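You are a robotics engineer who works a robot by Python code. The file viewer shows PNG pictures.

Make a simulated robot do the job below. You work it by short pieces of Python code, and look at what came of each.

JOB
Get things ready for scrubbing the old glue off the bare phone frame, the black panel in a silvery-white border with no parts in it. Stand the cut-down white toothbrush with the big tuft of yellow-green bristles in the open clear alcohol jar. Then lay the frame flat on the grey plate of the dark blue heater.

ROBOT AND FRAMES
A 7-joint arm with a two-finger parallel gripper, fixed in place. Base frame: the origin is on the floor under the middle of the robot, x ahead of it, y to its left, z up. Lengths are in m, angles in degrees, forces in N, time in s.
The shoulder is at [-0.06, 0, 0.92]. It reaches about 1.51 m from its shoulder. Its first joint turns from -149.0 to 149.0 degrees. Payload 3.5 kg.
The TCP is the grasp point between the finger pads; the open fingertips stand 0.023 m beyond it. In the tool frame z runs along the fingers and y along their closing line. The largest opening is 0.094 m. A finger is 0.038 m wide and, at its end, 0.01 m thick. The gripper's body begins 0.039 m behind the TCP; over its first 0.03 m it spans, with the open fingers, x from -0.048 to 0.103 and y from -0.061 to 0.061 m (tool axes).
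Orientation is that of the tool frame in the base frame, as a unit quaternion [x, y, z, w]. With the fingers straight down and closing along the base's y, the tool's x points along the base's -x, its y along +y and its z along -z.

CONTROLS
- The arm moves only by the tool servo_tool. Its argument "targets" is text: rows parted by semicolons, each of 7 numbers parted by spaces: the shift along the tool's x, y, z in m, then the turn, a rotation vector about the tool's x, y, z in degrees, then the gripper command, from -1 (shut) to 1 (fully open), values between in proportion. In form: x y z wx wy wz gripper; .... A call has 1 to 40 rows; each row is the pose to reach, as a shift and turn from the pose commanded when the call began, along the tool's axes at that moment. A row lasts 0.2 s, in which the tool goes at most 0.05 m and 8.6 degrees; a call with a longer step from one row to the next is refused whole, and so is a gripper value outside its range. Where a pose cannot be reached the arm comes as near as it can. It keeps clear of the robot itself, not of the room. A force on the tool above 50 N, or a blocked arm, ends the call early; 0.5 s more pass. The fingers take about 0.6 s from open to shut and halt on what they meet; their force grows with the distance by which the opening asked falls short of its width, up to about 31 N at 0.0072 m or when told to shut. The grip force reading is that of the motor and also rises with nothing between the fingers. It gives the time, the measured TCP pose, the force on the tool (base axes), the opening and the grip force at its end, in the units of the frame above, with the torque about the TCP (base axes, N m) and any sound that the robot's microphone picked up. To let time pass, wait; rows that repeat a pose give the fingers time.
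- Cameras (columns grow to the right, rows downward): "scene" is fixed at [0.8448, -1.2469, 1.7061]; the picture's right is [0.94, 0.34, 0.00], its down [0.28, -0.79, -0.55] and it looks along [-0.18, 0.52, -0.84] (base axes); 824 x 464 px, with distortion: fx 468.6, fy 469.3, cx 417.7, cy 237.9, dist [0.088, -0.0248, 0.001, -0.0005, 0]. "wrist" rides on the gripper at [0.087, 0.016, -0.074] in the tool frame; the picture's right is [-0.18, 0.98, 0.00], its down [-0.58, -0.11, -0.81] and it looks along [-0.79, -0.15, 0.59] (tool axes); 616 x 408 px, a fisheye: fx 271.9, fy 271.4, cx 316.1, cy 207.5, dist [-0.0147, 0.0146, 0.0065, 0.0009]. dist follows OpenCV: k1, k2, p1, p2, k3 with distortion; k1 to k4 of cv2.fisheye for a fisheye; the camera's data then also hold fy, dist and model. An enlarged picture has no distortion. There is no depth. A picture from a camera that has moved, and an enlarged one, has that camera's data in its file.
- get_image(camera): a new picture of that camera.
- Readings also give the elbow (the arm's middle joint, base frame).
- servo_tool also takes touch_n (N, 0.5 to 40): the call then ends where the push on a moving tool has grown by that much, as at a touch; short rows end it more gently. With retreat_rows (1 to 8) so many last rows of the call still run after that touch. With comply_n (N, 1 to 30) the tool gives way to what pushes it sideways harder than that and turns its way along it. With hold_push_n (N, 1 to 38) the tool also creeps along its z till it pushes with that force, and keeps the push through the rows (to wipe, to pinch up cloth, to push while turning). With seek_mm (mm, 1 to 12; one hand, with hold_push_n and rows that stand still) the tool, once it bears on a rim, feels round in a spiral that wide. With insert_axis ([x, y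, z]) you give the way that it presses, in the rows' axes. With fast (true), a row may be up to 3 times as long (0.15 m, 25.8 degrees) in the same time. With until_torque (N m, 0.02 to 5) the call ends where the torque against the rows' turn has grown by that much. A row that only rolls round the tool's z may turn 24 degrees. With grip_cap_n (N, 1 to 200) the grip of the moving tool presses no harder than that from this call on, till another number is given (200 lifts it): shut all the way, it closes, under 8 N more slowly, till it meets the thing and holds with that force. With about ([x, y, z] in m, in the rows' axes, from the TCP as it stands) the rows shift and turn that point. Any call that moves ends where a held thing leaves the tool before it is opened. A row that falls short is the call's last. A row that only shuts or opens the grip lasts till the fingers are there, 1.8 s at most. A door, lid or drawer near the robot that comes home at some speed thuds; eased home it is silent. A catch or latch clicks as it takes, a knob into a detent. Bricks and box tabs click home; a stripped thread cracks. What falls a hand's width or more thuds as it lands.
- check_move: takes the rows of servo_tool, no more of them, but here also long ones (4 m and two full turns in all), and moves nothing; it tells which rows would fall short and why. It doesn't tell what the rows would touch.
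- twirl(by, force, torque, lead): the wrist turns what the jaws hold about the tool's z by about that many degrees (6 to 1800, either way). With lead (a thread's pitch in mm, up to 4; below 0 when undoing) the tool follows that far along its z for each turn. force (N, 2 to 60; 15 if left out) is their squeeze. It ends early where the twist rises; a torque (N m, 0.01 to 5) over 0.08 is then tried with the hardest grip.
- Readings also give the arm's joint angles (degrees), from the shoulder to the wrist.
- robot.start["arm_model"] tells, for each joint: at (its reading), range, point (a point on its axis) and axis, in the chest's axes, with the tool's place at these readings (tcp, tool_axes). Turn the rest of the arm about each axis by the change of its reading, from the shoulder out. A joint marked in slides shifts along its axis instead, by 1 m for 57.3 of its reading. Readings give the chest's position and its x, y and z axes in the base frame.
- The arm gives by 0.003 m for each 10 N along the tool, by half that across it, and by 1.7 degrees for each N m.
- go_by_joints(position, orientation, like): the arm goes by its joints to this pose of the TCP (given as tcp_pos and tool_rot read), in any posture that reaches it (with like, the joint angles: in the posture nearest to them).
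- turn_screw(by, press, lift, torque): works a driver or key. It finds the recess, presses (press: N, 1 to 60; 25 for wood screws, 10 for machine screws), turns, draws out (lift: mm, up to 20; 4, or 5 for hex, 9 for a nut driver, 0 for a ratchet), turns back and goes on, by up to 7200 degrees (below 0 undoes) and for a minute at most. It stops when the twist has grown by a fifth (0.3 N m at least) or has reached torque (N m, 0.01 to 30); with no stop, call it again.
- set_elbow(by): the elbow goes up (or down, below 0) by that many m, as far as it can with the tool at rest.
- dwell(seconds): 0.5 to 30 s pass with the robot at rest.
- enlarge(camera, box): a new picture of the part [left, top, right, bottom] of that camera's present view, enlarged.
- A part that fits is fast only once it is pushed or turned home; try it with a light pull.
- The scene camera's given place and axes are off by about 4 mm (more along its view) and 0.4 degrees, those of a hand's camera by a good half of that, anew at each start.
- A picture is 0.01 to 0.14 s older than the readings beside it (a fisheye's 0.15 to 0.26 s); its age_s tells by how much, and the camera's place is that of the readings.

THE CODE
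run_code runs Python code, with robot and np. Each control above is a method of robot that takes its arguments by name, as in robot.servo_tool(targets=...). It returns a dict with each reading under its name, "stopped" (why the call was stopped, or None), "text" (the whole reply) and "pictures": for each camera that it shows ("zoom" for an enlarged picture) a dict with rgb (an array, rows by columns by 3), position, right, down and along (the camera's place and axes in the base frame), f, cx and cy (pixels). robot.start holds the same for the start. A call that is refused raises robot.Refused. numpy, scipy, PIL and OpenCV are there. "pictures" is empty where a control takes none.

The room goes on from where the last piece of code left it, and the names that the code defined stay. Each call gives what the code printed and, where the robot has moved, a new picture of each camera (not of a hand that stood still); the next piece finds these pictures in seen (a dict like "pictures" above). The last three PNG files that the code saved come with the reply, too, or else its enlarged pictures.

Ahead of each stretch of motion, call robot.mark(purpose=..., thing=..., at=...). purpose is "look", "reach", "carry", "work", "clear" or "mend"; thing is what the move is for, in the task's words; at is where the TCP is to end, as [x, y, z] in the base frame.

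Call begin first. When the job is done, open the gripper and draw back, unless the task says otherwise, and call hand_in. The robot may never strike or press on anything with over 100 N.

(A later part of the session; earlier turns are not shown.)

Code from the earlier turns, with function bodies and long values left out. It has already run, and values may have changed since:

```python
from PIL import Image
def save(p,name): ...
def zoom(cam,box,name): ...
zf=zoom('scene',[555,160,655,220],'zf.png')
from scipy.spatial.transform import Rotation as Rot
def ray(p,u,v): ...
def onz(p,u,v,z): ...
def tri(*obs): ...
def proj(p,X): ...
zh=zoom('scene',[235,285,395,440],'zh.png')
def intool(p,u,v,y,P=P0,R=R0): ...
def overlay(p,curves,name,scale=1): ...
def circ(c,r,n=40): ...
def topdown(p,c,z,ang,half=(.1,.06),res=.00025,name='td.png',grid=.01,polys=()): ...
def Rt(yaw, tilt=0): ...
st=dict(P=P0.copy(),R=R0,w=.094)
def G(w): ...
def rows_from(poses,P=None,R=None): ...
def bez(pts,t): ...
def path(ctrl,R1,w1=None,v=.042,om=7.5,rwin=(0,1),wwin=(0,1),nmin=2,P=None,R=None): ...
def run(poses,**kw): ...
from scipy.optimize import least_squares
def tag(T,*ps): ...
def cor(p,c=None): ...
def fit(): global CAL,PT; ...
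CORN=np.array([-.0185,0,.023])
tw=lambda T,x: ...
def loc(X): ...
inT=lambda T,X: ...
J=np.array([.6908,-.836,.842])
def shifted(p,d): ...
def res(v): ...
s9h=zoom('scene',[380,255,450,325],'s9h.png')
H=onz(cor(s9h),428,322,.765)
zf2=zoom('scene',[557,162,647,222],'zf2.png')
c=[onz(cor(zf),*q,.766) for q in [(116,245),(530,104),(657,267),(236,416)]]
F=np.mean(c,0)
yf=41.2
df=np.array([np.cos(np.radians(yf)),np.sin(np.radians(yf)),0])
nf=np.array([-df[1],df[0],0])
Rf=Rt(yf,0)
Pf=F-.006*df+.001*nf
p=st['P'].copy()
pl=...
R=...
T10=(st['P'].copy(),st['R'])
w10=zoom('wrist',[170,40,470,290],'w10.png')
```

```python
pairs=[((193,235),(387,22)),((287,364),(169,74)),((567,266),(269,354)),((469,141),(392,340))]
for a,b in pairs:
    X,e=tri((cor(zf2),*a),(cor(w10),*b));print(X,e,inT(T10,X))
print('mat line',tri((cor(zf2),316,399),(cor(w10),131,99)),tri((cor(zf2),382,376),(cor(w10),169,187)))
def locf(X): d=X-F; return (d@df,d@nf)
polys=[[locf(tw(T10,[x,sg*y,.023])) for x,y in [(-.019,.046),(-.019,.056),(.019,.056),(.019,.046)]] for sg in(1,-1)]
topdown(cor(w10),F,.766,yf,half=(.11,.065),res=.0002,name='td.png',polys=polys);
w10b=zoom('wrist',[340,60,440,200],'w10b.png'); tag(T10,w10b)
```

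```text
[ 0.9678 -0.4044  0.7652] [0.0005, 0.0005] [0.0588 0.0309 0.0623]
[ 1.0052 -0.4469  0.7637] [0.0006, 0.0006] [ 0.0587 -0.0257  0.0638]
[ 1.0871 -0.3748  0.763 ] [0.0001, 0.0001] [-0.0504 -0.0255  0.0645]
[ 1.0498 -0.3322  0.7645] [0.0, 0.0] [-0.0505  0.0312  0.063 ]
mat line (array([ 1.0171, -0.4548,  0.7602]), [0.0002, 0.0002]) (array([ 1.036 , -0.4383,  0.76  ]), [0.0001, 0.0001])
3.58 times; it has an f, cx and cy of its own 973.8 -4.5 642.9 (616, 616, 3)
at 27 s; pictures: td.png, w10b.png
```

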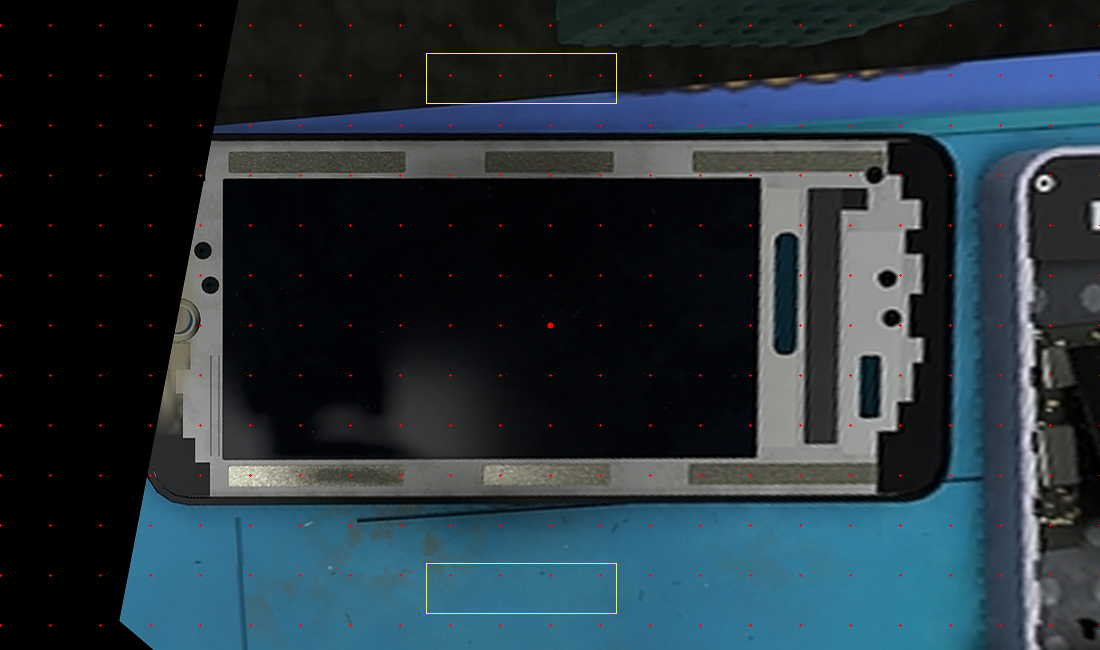

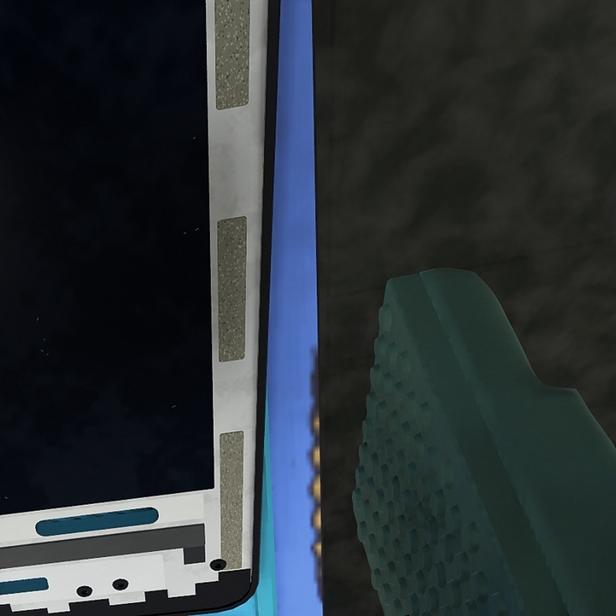

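```python
p=st['P'].copy();R=st['R']
Rf2=Rot.from_rotvec(np.radians(1.1)*df+np.radians(.25)*nf)*R
q=p+.003*nf; q[2]=.7825
r=run(path([q+[0,0,.03],q],Rf2,.088,v=.006,rwin=(0,.6),wwin=(0,.6)),touch_n=3); T11=(st['P'].copy(),st['R'])
w11=zoom('wrist',[170,40,470,290],'w11.png'); tag(T11,w11)
s11=zoom('scene',[557,162,647,222],'s11.png')
```

```text
time_s: 29.8
tcp_pos: [1.0308, -0.3866, 0.786]
tool_rot: [-0.352, 0.936, 0.009, -0.004]
force: [-0.2, -0.9, 0.4]
ft_torque: [-0.04, -0.04, 0.02]
grip_width: 0.0889
gripper_force: 0.4
joint angles: [19.6, 91.9, 17.4, 18.1, 0.5, -92.9, -60.8]
elbow: [0.9411, -0.3573, 0.9573]
joints allow a turn about the tool's z of: [230.0, -110.0]
chest position: [-0.06, -0.001, 0.9189]
chest axes: [[1.0, 0.0, 0.0], [0.0, 1.0, 0.0005], [0.0, -0.0005, 1.0]]
stopped in row 10: the force on the tool changed by as much as was asked; the commanded pose now lies on the row's line, as far along as the tool got
miss [0.0004 0.     0.0035] [ 0.141  -0.1206 -0.0018]
1.56 times; it has an f, cx and cy of its own 423.8 297.6 406.0 (616, 616, 3)
7.73 times; it has an f, cx and cy of its own 3623.8 -992.7 580.9 (460, 824, 3)
at 30 s; pictures: scene, wrist, w11.png, s11.png
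```

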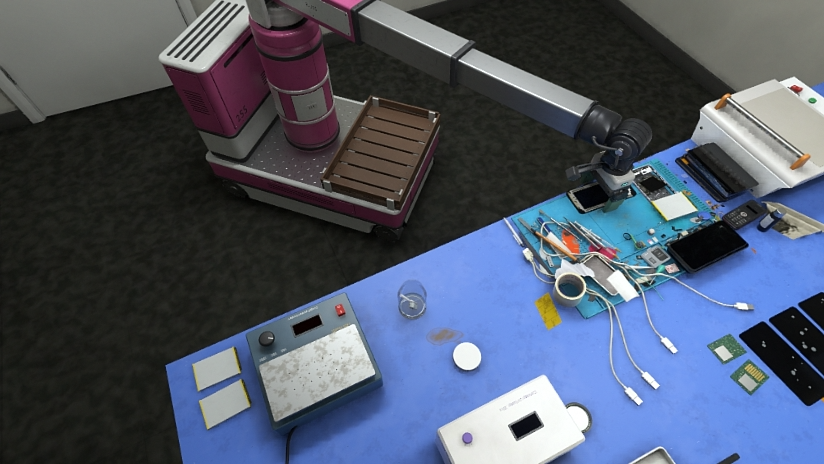

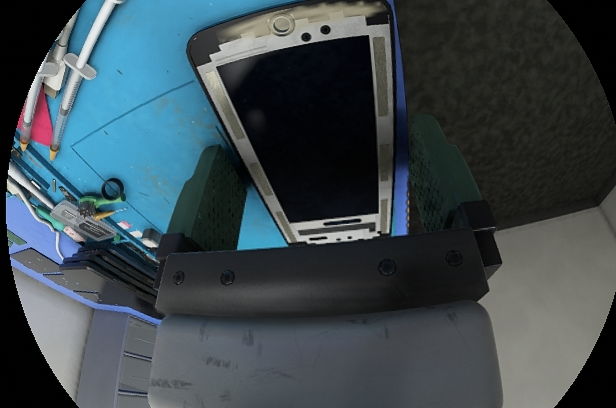

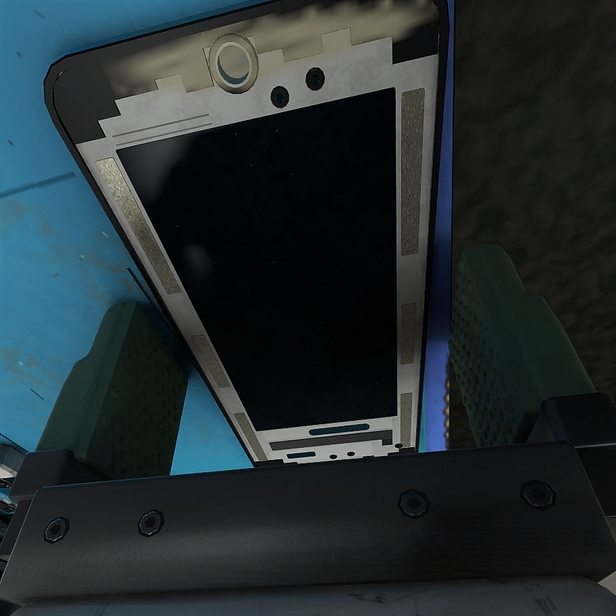

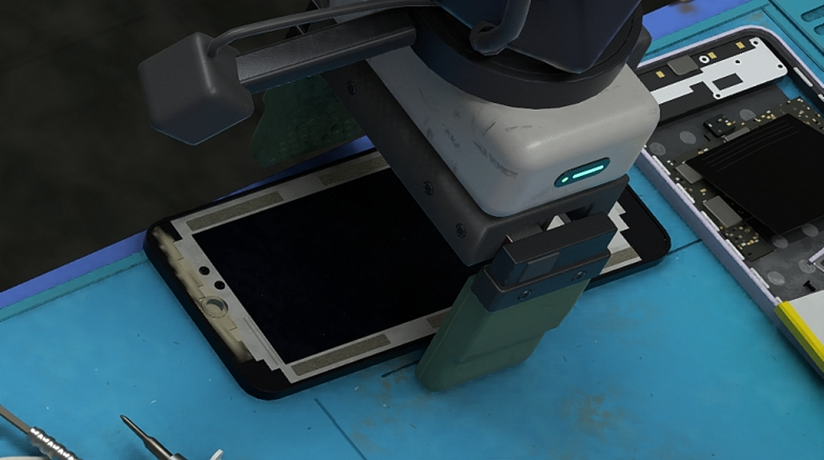

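```python
FP=np.array([tri((cor(zf2),*a),(cor(w10),*b))[0] for a,b in pairs])
uv=[(396,87),(116,152),(255,431),(397,415)]
for (a,b),c in zip(pairs,uv):
    X,e=tri((cor(zf2),*a),(cor(w11),*c));print(X,e,inT(T11,X))
s=least_squares(lambda d:(proj(shifted(w11,d),FP)-np.array(uv)).ravel(),[0,0,0],x_scale=.001);print(s.x,s.fun)
print([inT(T11,X-s.x) for X in FP])
w11b=zoom('wrist',[190,110,280,220],'w11b.png'); tag(T11,w11b)
s11b=zoom('scene',[590,195,630,217],'s11b.png')
```

```text
[ 0.9687 -0.4038  0.7645] [0.0003, 0.0003] [0.058  0.0276 0.0221]
[ 1.0062 -0.4469  0.7646] [0.0006, 0.0006] [ 0.0583 -0.0296  0.0209]
[ 1.0867 -0.3763  0.7651] [0.0003, 0.0003] [-0.0489 -0.0295  0.0203]
[ 1.0495 -0.3336  0.766 ] [0.0001, 0.0001] [-0.049   0.0272  0.0205]
[-0.0012 -0.0001 -0.001 ] [-0.9774  1.0782  0.2805 -2.1721  1.5501  0.0292  0.0492  1.8116]
[array([0.0582, 0.027 , 0.0204]), array([ 0.058 , -0.0296,  0.0208]), array([-0.0511, -0.0294,  0.0214]), array([-0.0511,  0.0273,  0.021 ])]
4.94 times; it has an f, cx and cy of its own 1343.4 752.0 548.8 (616, 616, 3)
15.66 times; it has an f, cx and cy of its own 7338.2 -2559.0 723.6 (460, 824, 3)
at 30 s; pictures: w11b.png, s11b.png
```

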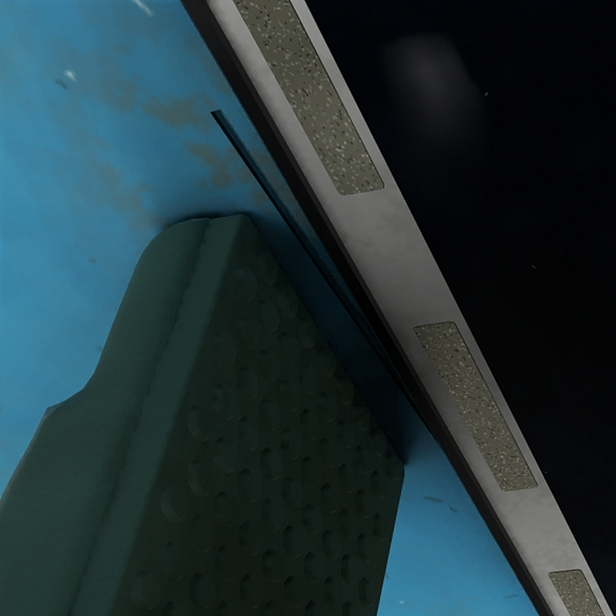

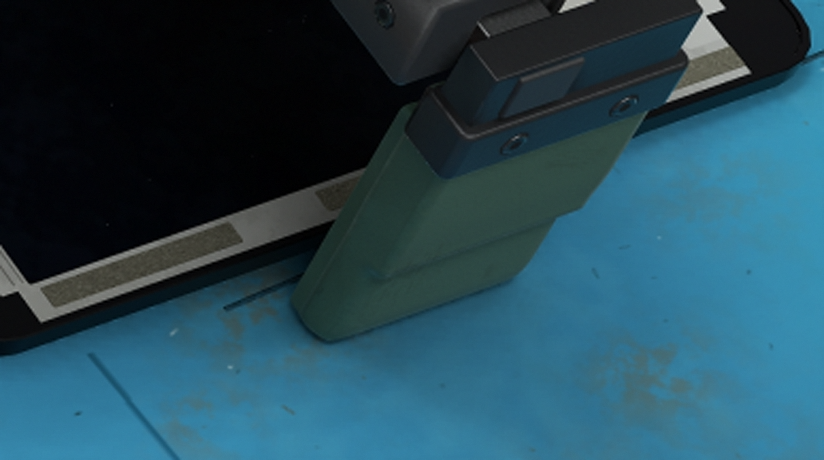

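```python
p=st['P'].copy();R=st['R']
q=p+[0,0,-.0002]
r=run([(q,R,.06),(q,R,.06),(q,R,.06)],grip_cap_n=12); T12=(st['P'].copy(),st['R'])
w12=zoom('wrist',[170,40,470,290],'w12.png'); tag(T12,w12)
```

```text
time_s: 31.5
tcp_pos: [1.0304, -0.3868, 0.786]
tool_rot: [-0.352, 0.936, 0.009, -0.005]
force: [0.2, 0.2, 0.0]
mean force: [0.35, 0.19, 0.28]
ft_torque: [0.0, -0.02, 0.02]
grip_width: 0.0743
gripper_force: 11.9
joint angles: [19.6, 91.9, 17.4, 18.2, 0.4, -93.1, -60.8]
elbow: [0.9411, -0.3573, 0.9573]
joints allow a turn about the tool's z of: [230.0, -110.0]
chest position: [-0.06, -0.001, 0.9189]
chest axes: [[1.0, 0.0, 0.0], [0.0, 1.0, 0.0004], [0.0, -0.0004, 1.0]]
miss [-0.0004 -0.0002  0.0002] [-0.0403  0.1072  0.001 ]
1.56 times; it has an f, cx and cy of its own 423.8 297.6 406.0 (616, 616, 3)
at 32 s; pictures: scene, wrist, w12.png
```

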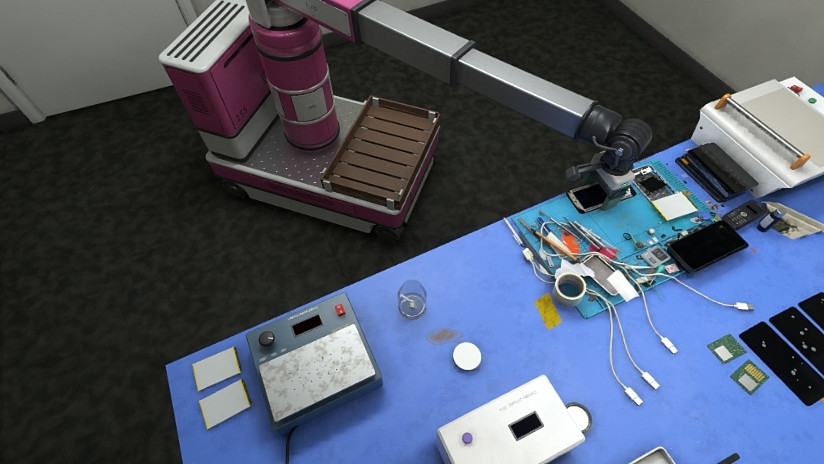

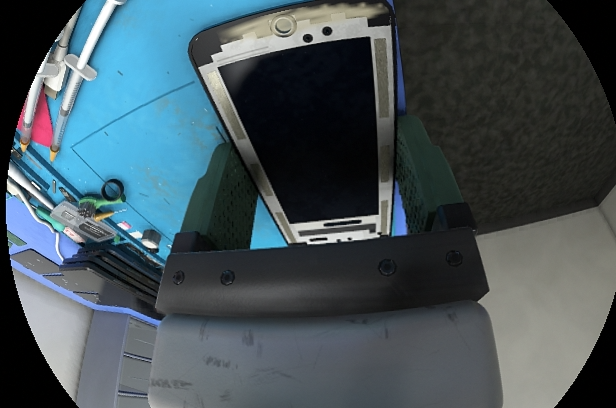

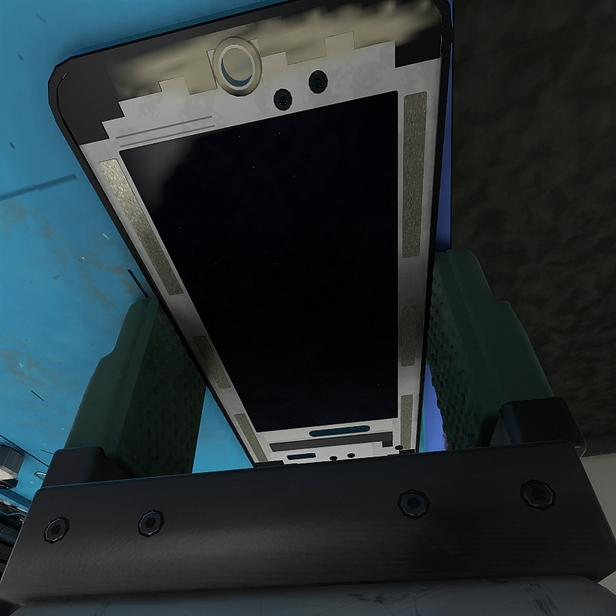

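```python
c=[onz(cor(zh),*q,.8335) for q in [(245,237),(528,117),(592,268),(295,405)]]
PL=np.mean(c,0); yp=np.degrees(np.arctan2(*(c[1]-c[0]+c[2]-c[3])[[1,0]])); print(PL,yp,onz(cor(zh),417.5,252,.8335),[np.linalg.norm(c[i]-c[(i+1)%4]) for i in range(4)])
Rp=Rt(yp,0); Pp=PL+Rp.apply([.006,0,0])+[0,0,.024]
robot.mark(purpose='carry',thing='bare phone frame',at=Pp.tolist())
p=st['P'].copy();R=st['R']
r=run(path([p+[0,0,.02],p+[0,0,.035]-.006*nf-.003*df],R,.06,v=.012)); T13=(st['P'].copy(),st['R'])
w13=zoom('wrist',[170,40,470,290],'w13.png'); tag(T13,w13)
s13=zoom('scene',[557,152,657,222],'s13.png')
```

```text
[ 0.5787 -1.0446  0.8335] 44.59803547818892 [ 0.5784 -1.0443  0.8335] [np.float64(0.18918717018125475), np.float64(0.11042983818087765), np.float64(0.1886305211364172), np.float64(0.11131726538076599)]
time_s: 32.9
tcp_pos: [1.0316, -0.3939, 0.8204]
tool_rot: [-0.352, 0.936, 0.01, -0.007]
force: [-0.1, 0.4, -0.9]
ft_torque: [0.02, -0.02, 0.05]
grip_width: 0.0743
gripper_force: 11.1
joint angles: [19.9, 93.7, 17.6, 18.3, 0.4, -94.9, -61.1]
elbow: [0.9403, -0.3624, 0.9903]
joints allow a turn about the tool's z of: [230.0, -110.0]
chest position: [-0.06, -0.001, 0.9189]
chest axes: [[1.0, 0.0, 0.0], [0.0, 1.0, 0.0005], [0.0, -0.0005, 1.0]]
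miss [-0.0005 -0.0006 -0.0006] [0.0266 0.2548 0.0015]
1.56 times; it has an f, cx and cy of its own 423.8 297.6 406.0 (616, 616, 3)
6.63 times; it has an f, cx and cy of its own 3108.0 -823.9 563.7 (460, 824, 3)
at 33 s; pictures: scene, wrist, w13.png, s13.png
```

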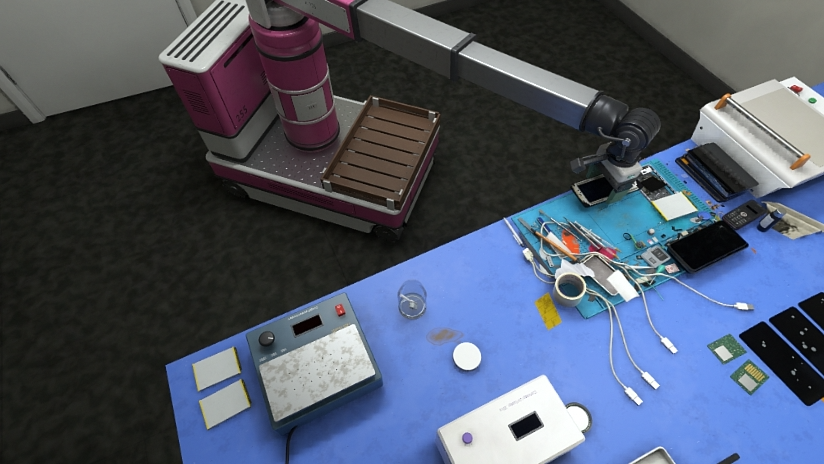

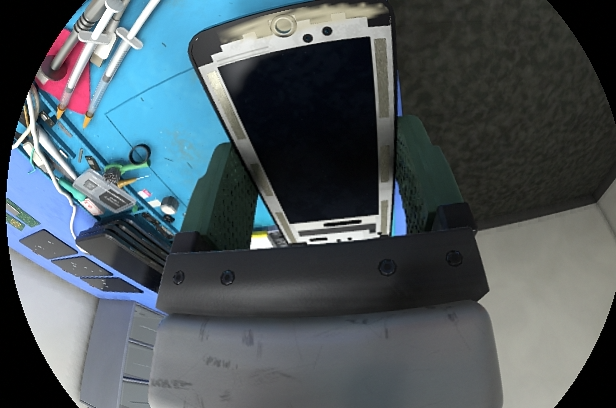

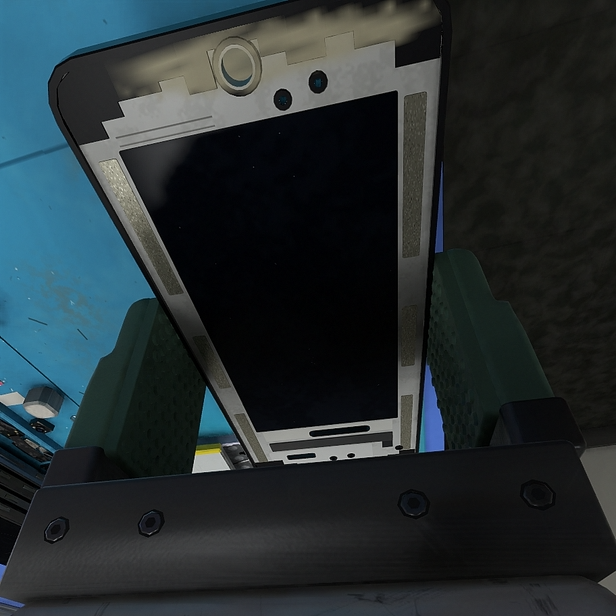

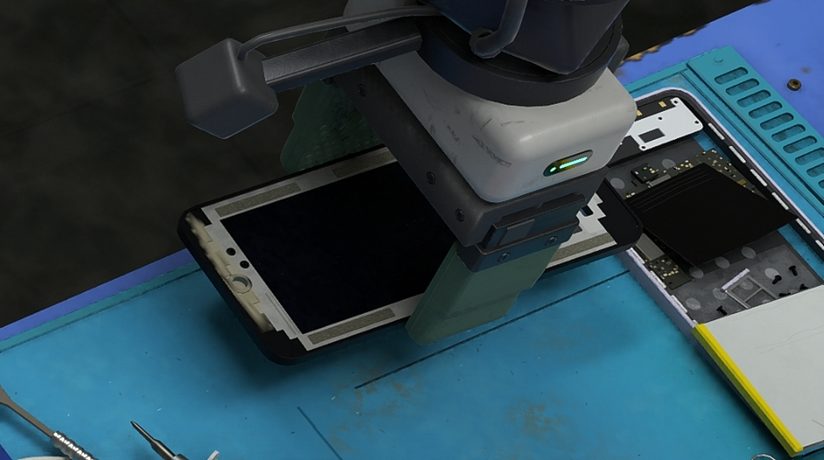

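```python
Pp=PL+Rp.apply([.0085,0,0])+[0,0,.024]
robot.mark(purpose='carry',thing='bare phone frame',at=Pp.tolist())
p=st['P'].copy()
pl=path([p+[-.01,-.05,.12],Pp+[.05,.06,.12],Pp+[0,0,.022]],Rp,.06,v=.036)
print(len(pl),robot.check_move(targets=rows_from(pl+[(Pp,Rp,.06)]))['text'])
low=min(q[2]-.024 for q,R,w in pl if np.linalg.norm((q-J)[:2])<.14); print(low); assert low>.88
r=run(pl); T14=(st['P'].copy(),st['R'])
w14=zoom('wrist',[150,0,490,290],'w14.png'); tag(T14,w14)
s14=zoom('scene',[235,285,395,440],'s14.png')
```

```text
26 every row is in reach
0.9016960601339986
time_s: 39.3
tcp_pos: [0.5722, -1.0482, 0.8802]
tool_rot: [-0.378, 0.926, -0.002, 0.002]
force: [0.4, 0.0, -0.6]
ft_torque: [-0.04, -0.01, 0.0]
grip_width: 0.0743
gripper_force: 11.6
joint angles: [58.9, 96.2, 19.5, 20.1, 0.2, -96.0, -103.3]
elbow: [0.5188, -0.962, 1.0419]
joints allow a turn about the tool's z of: [270.0, -60.0]
chest position: [-0.0596, -0.0013, 0.9203]
chest axes: [[1.0, 0.0, 0.0003], [0.0, 1.0, 0.0016], [-0.0003, -0.0016, 1.0]]
miss [-0.0005  0.0024  0.0007] [-0.1251 -0.299  -0.1867]
1.20 times; it has an f, cx and cy of its own 325.0 297.9 437.9 (616, 616, 3)
3.02 times; it has an f, cx and cy of its own 1416.4 717.8 -140.1 (460, 824, 3)
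at 39 s; pictures: scene, wrist, w14.png, s14.png
```

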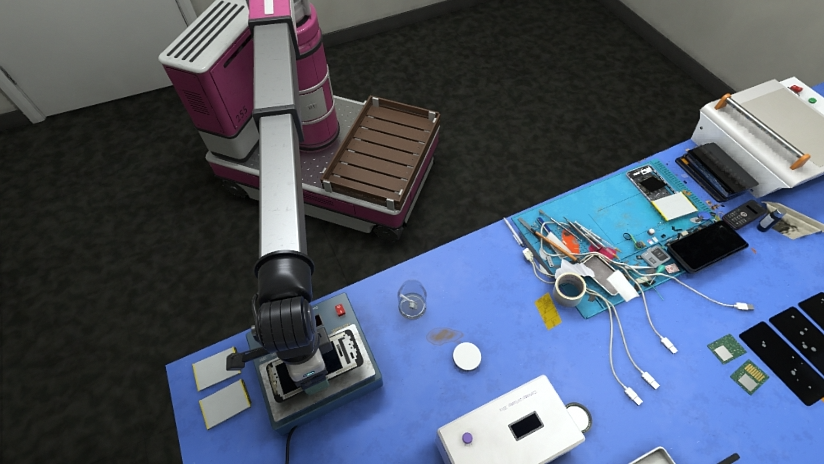

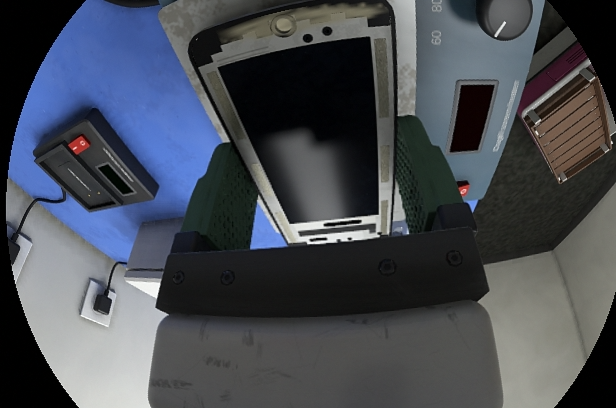

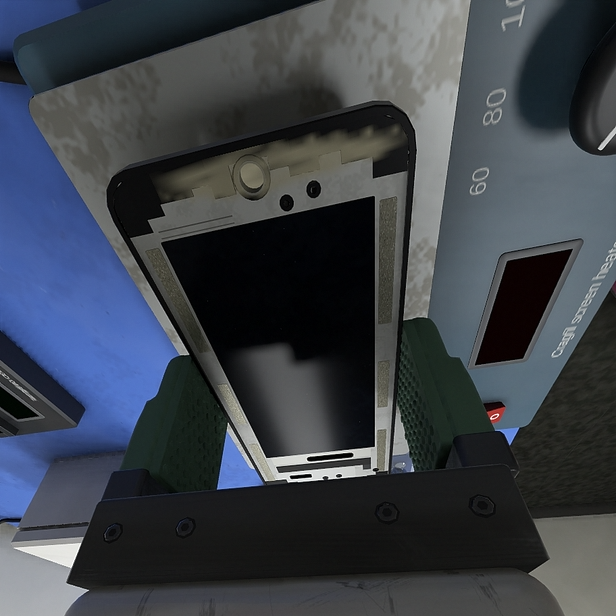

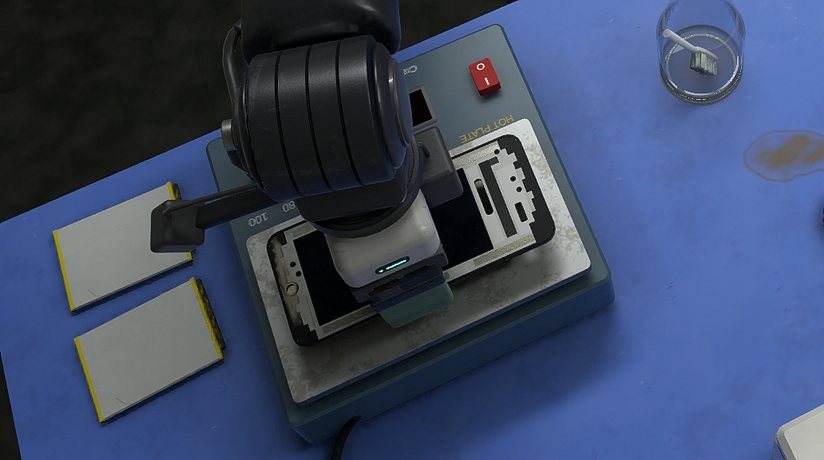

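```python
X,e=tri((cor(zh),295,405),(cor(w14),26,96));print(X,e,inT(T14,X))
for q in [(470,0),(430,300),(175,345),(320,0)]: print(inT(T14,onz(cor(w14),*q,X[2])))
a=topdown(cor(s14),PL,.859,yp,half=(.11,.065),res=.0003,name=None,polys=[[(-.0945,-.0555),(.0945,-.0555),(.0945,.0555),(-.0945,.0555)]])
Image.fromarray(a).save('td.png')
```

```text
[ 0.5502 -1.1503  0.8323] [0.0, 0.0] [ 0.0873 -0.0573  0.048 ]
[0.0815 0.0528 0.0475]
[0.0083 0.0538 0.0476]
[ 0.007  -0.0575  0.0482]
[0.0878 0.0199 0.0476]
at 39 s; pictures: td.png
```

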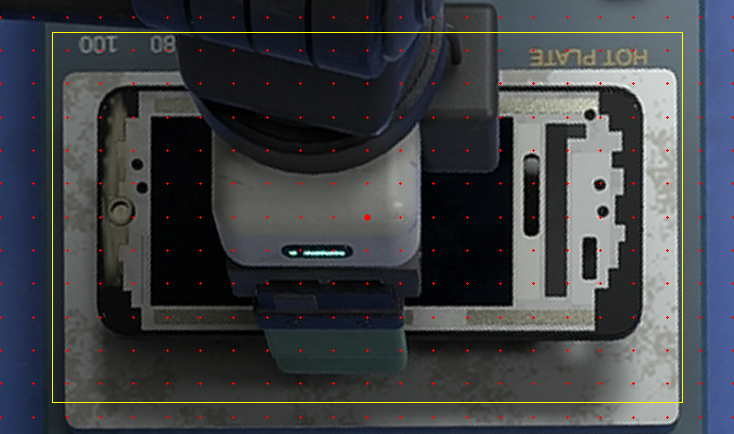

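```python
p=st['P'].copy();R=st['R']
q=p+R.apply([.001,-.0017,0])+[0,0,-.027]
r=run(path([q+[0,0,.018],q],R,.06,v=.004),touch_n=3); T15=(st['P'].copy(),st['R'])
w15=zoom('wrist',[150,0,490,290],'w15.png'); tag(T15,w15)
s15=zoom('scene',[250,315,385,430],'s15.png')
```

```text
time_s: 41.6
tcp_pos: [0.5732, -1.0505, 0.8594]
tool_rot: [-0.379, 0.926, 0.0, 0.0]
force: [0.3, -0.5, -0.8]
ft_torque: [0.0, 0.01, 0.0]
grip_width: 0.0743
gripper_force: 11.8
joint angles: [58.9, 95.3, 19.5, 20.0, 0.0, -95.1, -103.4]
elbow: [0.522, -0.9628, 1.028]
joints allow a turn about the tool's z of: [270.0, -60.0]
chest position: [-0.0596, -0.0012, 0.9203]
chest axes: [[1.0, 0.0, 0.0003], [0.0, 1.0, 0.0016], [-0.0003, -0.0016, 1.0]]
stopped in row 9: the force on the tool changed by as much as was asked; the commanded pose now lies on the row's line, as far along as the tool got
miss [ 0.0005 -0.0004  0.0062] [0.1253 0.2989 0.106 ]
1.20 times; it has an f, cx and cy of its own 325.0 297.9 437.9 (616, 616, 3)
4.07 times; it has an f, cx and cy of its own 1906.1 813.8 -308.7 (460, 824, 3)
at 42 s; pictures: scene, wrist, w15.png, s15.png
```

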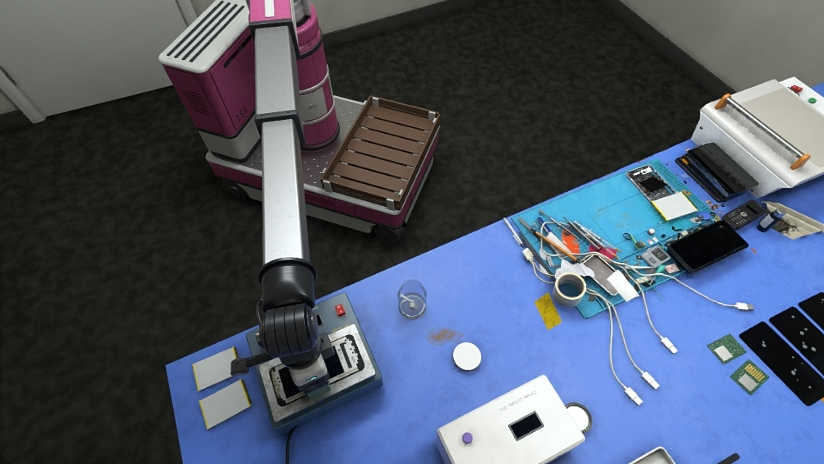

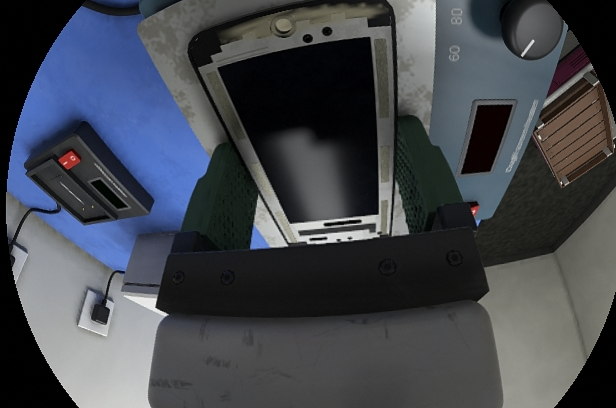

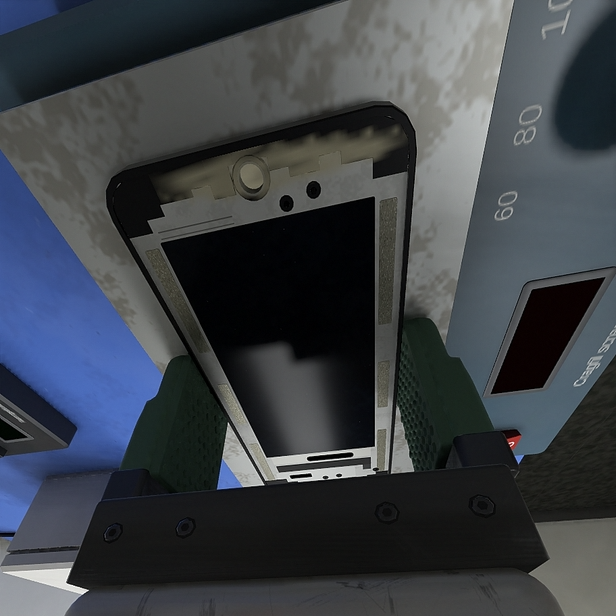

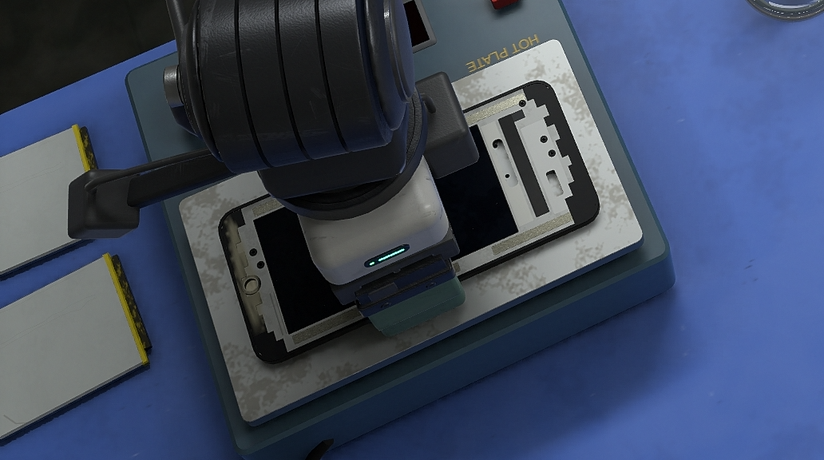

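```python
p=st['P'].copy();R=st['R']
end=p+np.array([-.07,.10,.16])
robot.mark(purpose='clear',thing='bare phone frame',at=end.tolist())
q=p+[0,0,-.0008]
poses=[(q,R,.06),(q,R,.094),(q,R,.094)]
st['w']=.094
poses+=path([q+[0,0,.11],end],R,.094,v=.035,P=q,R=R)
r=run(poses)
e1=zoom('scene',[235,285,395,440],'e1.png')
e2=zoom('scene',[370,270,460,330],'e2.png')
e3=zoom('scene',[490,140,770,330],'e3.png')
```

```text
time_s: 44.8
tcp_pos: [0.502, -0.9493, 1.0181]
tool_rot: [-0.379, 0.926, 0.0, 0.001]
force: [-0.4, 0.0, -0.4]
ft_torque: [0.04, 0.0, -0.05]
grip_width: 0.0939
gripper_force: 0.1
joint angles: [59.3, 103.9, 16.7, 17.3, 0.1, -103.7, -103.7]
elbow: [0.4542, -0.8621, 1.1695]
joints allow a turn about the tool's z of: [270.0, -60.0]
chest position: [-0.0596, -0.0011, 0.9203]
chest axes: [[1.0, 0.0, 0.0004], [0.0, 1.0, 0.0014], [-0.0004, -0.0014, 1.0]]
miss [-0.0012  0.0012 -0.0013] [ 0.0434 -0.106   0.    ]
3.02 times; it has an f, cx and cy of its own 1416.4 717.8 -140.1 (460, 824, 3)
7.71 times; it has an f, cx and cy of its own 3613.9 432.7 -246.7 (460, 824, 3)
2.44 times; it has an f, cx and cy of its own 1142.1 -89.3 236.9 (460, 824, 3)
at 45 s; pictures: scene, wrist, e1.png, e2.png, e3.png
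```

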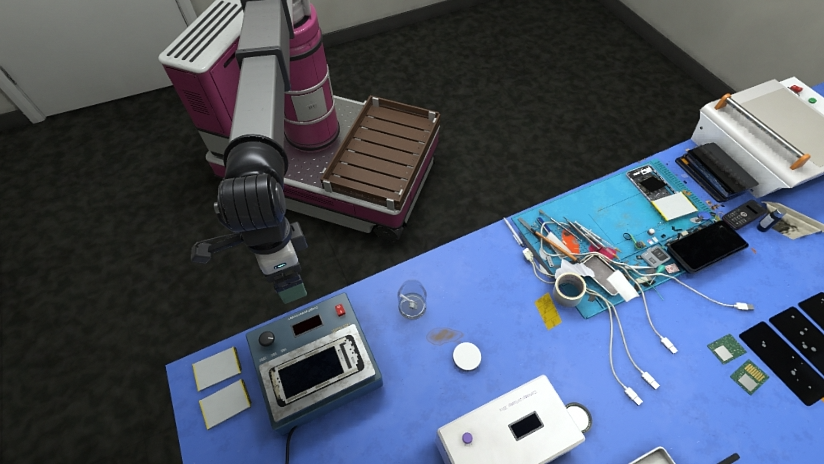

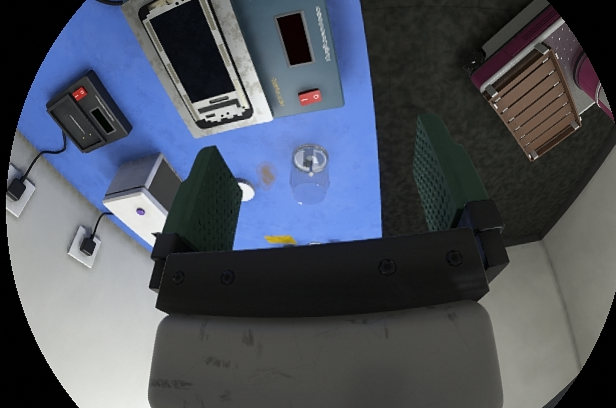

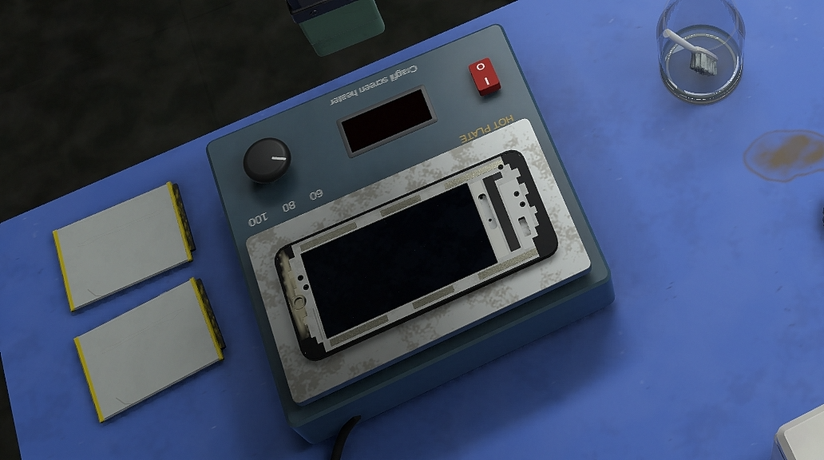

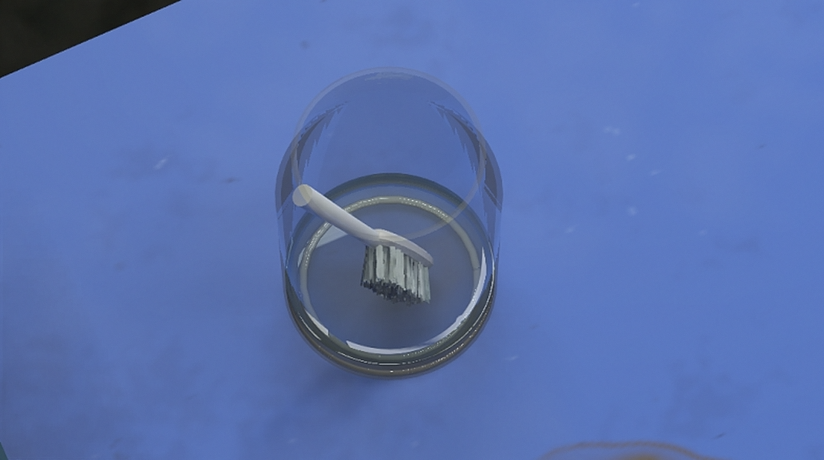

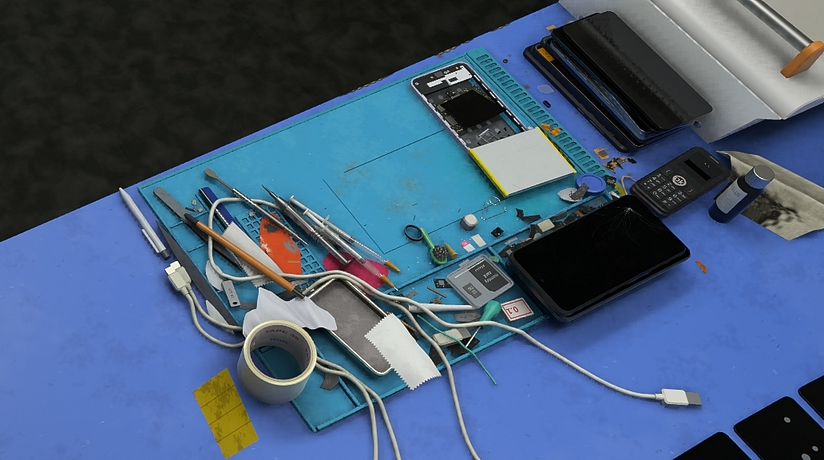

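Request:
hand_in()

```text
Handed in.
```

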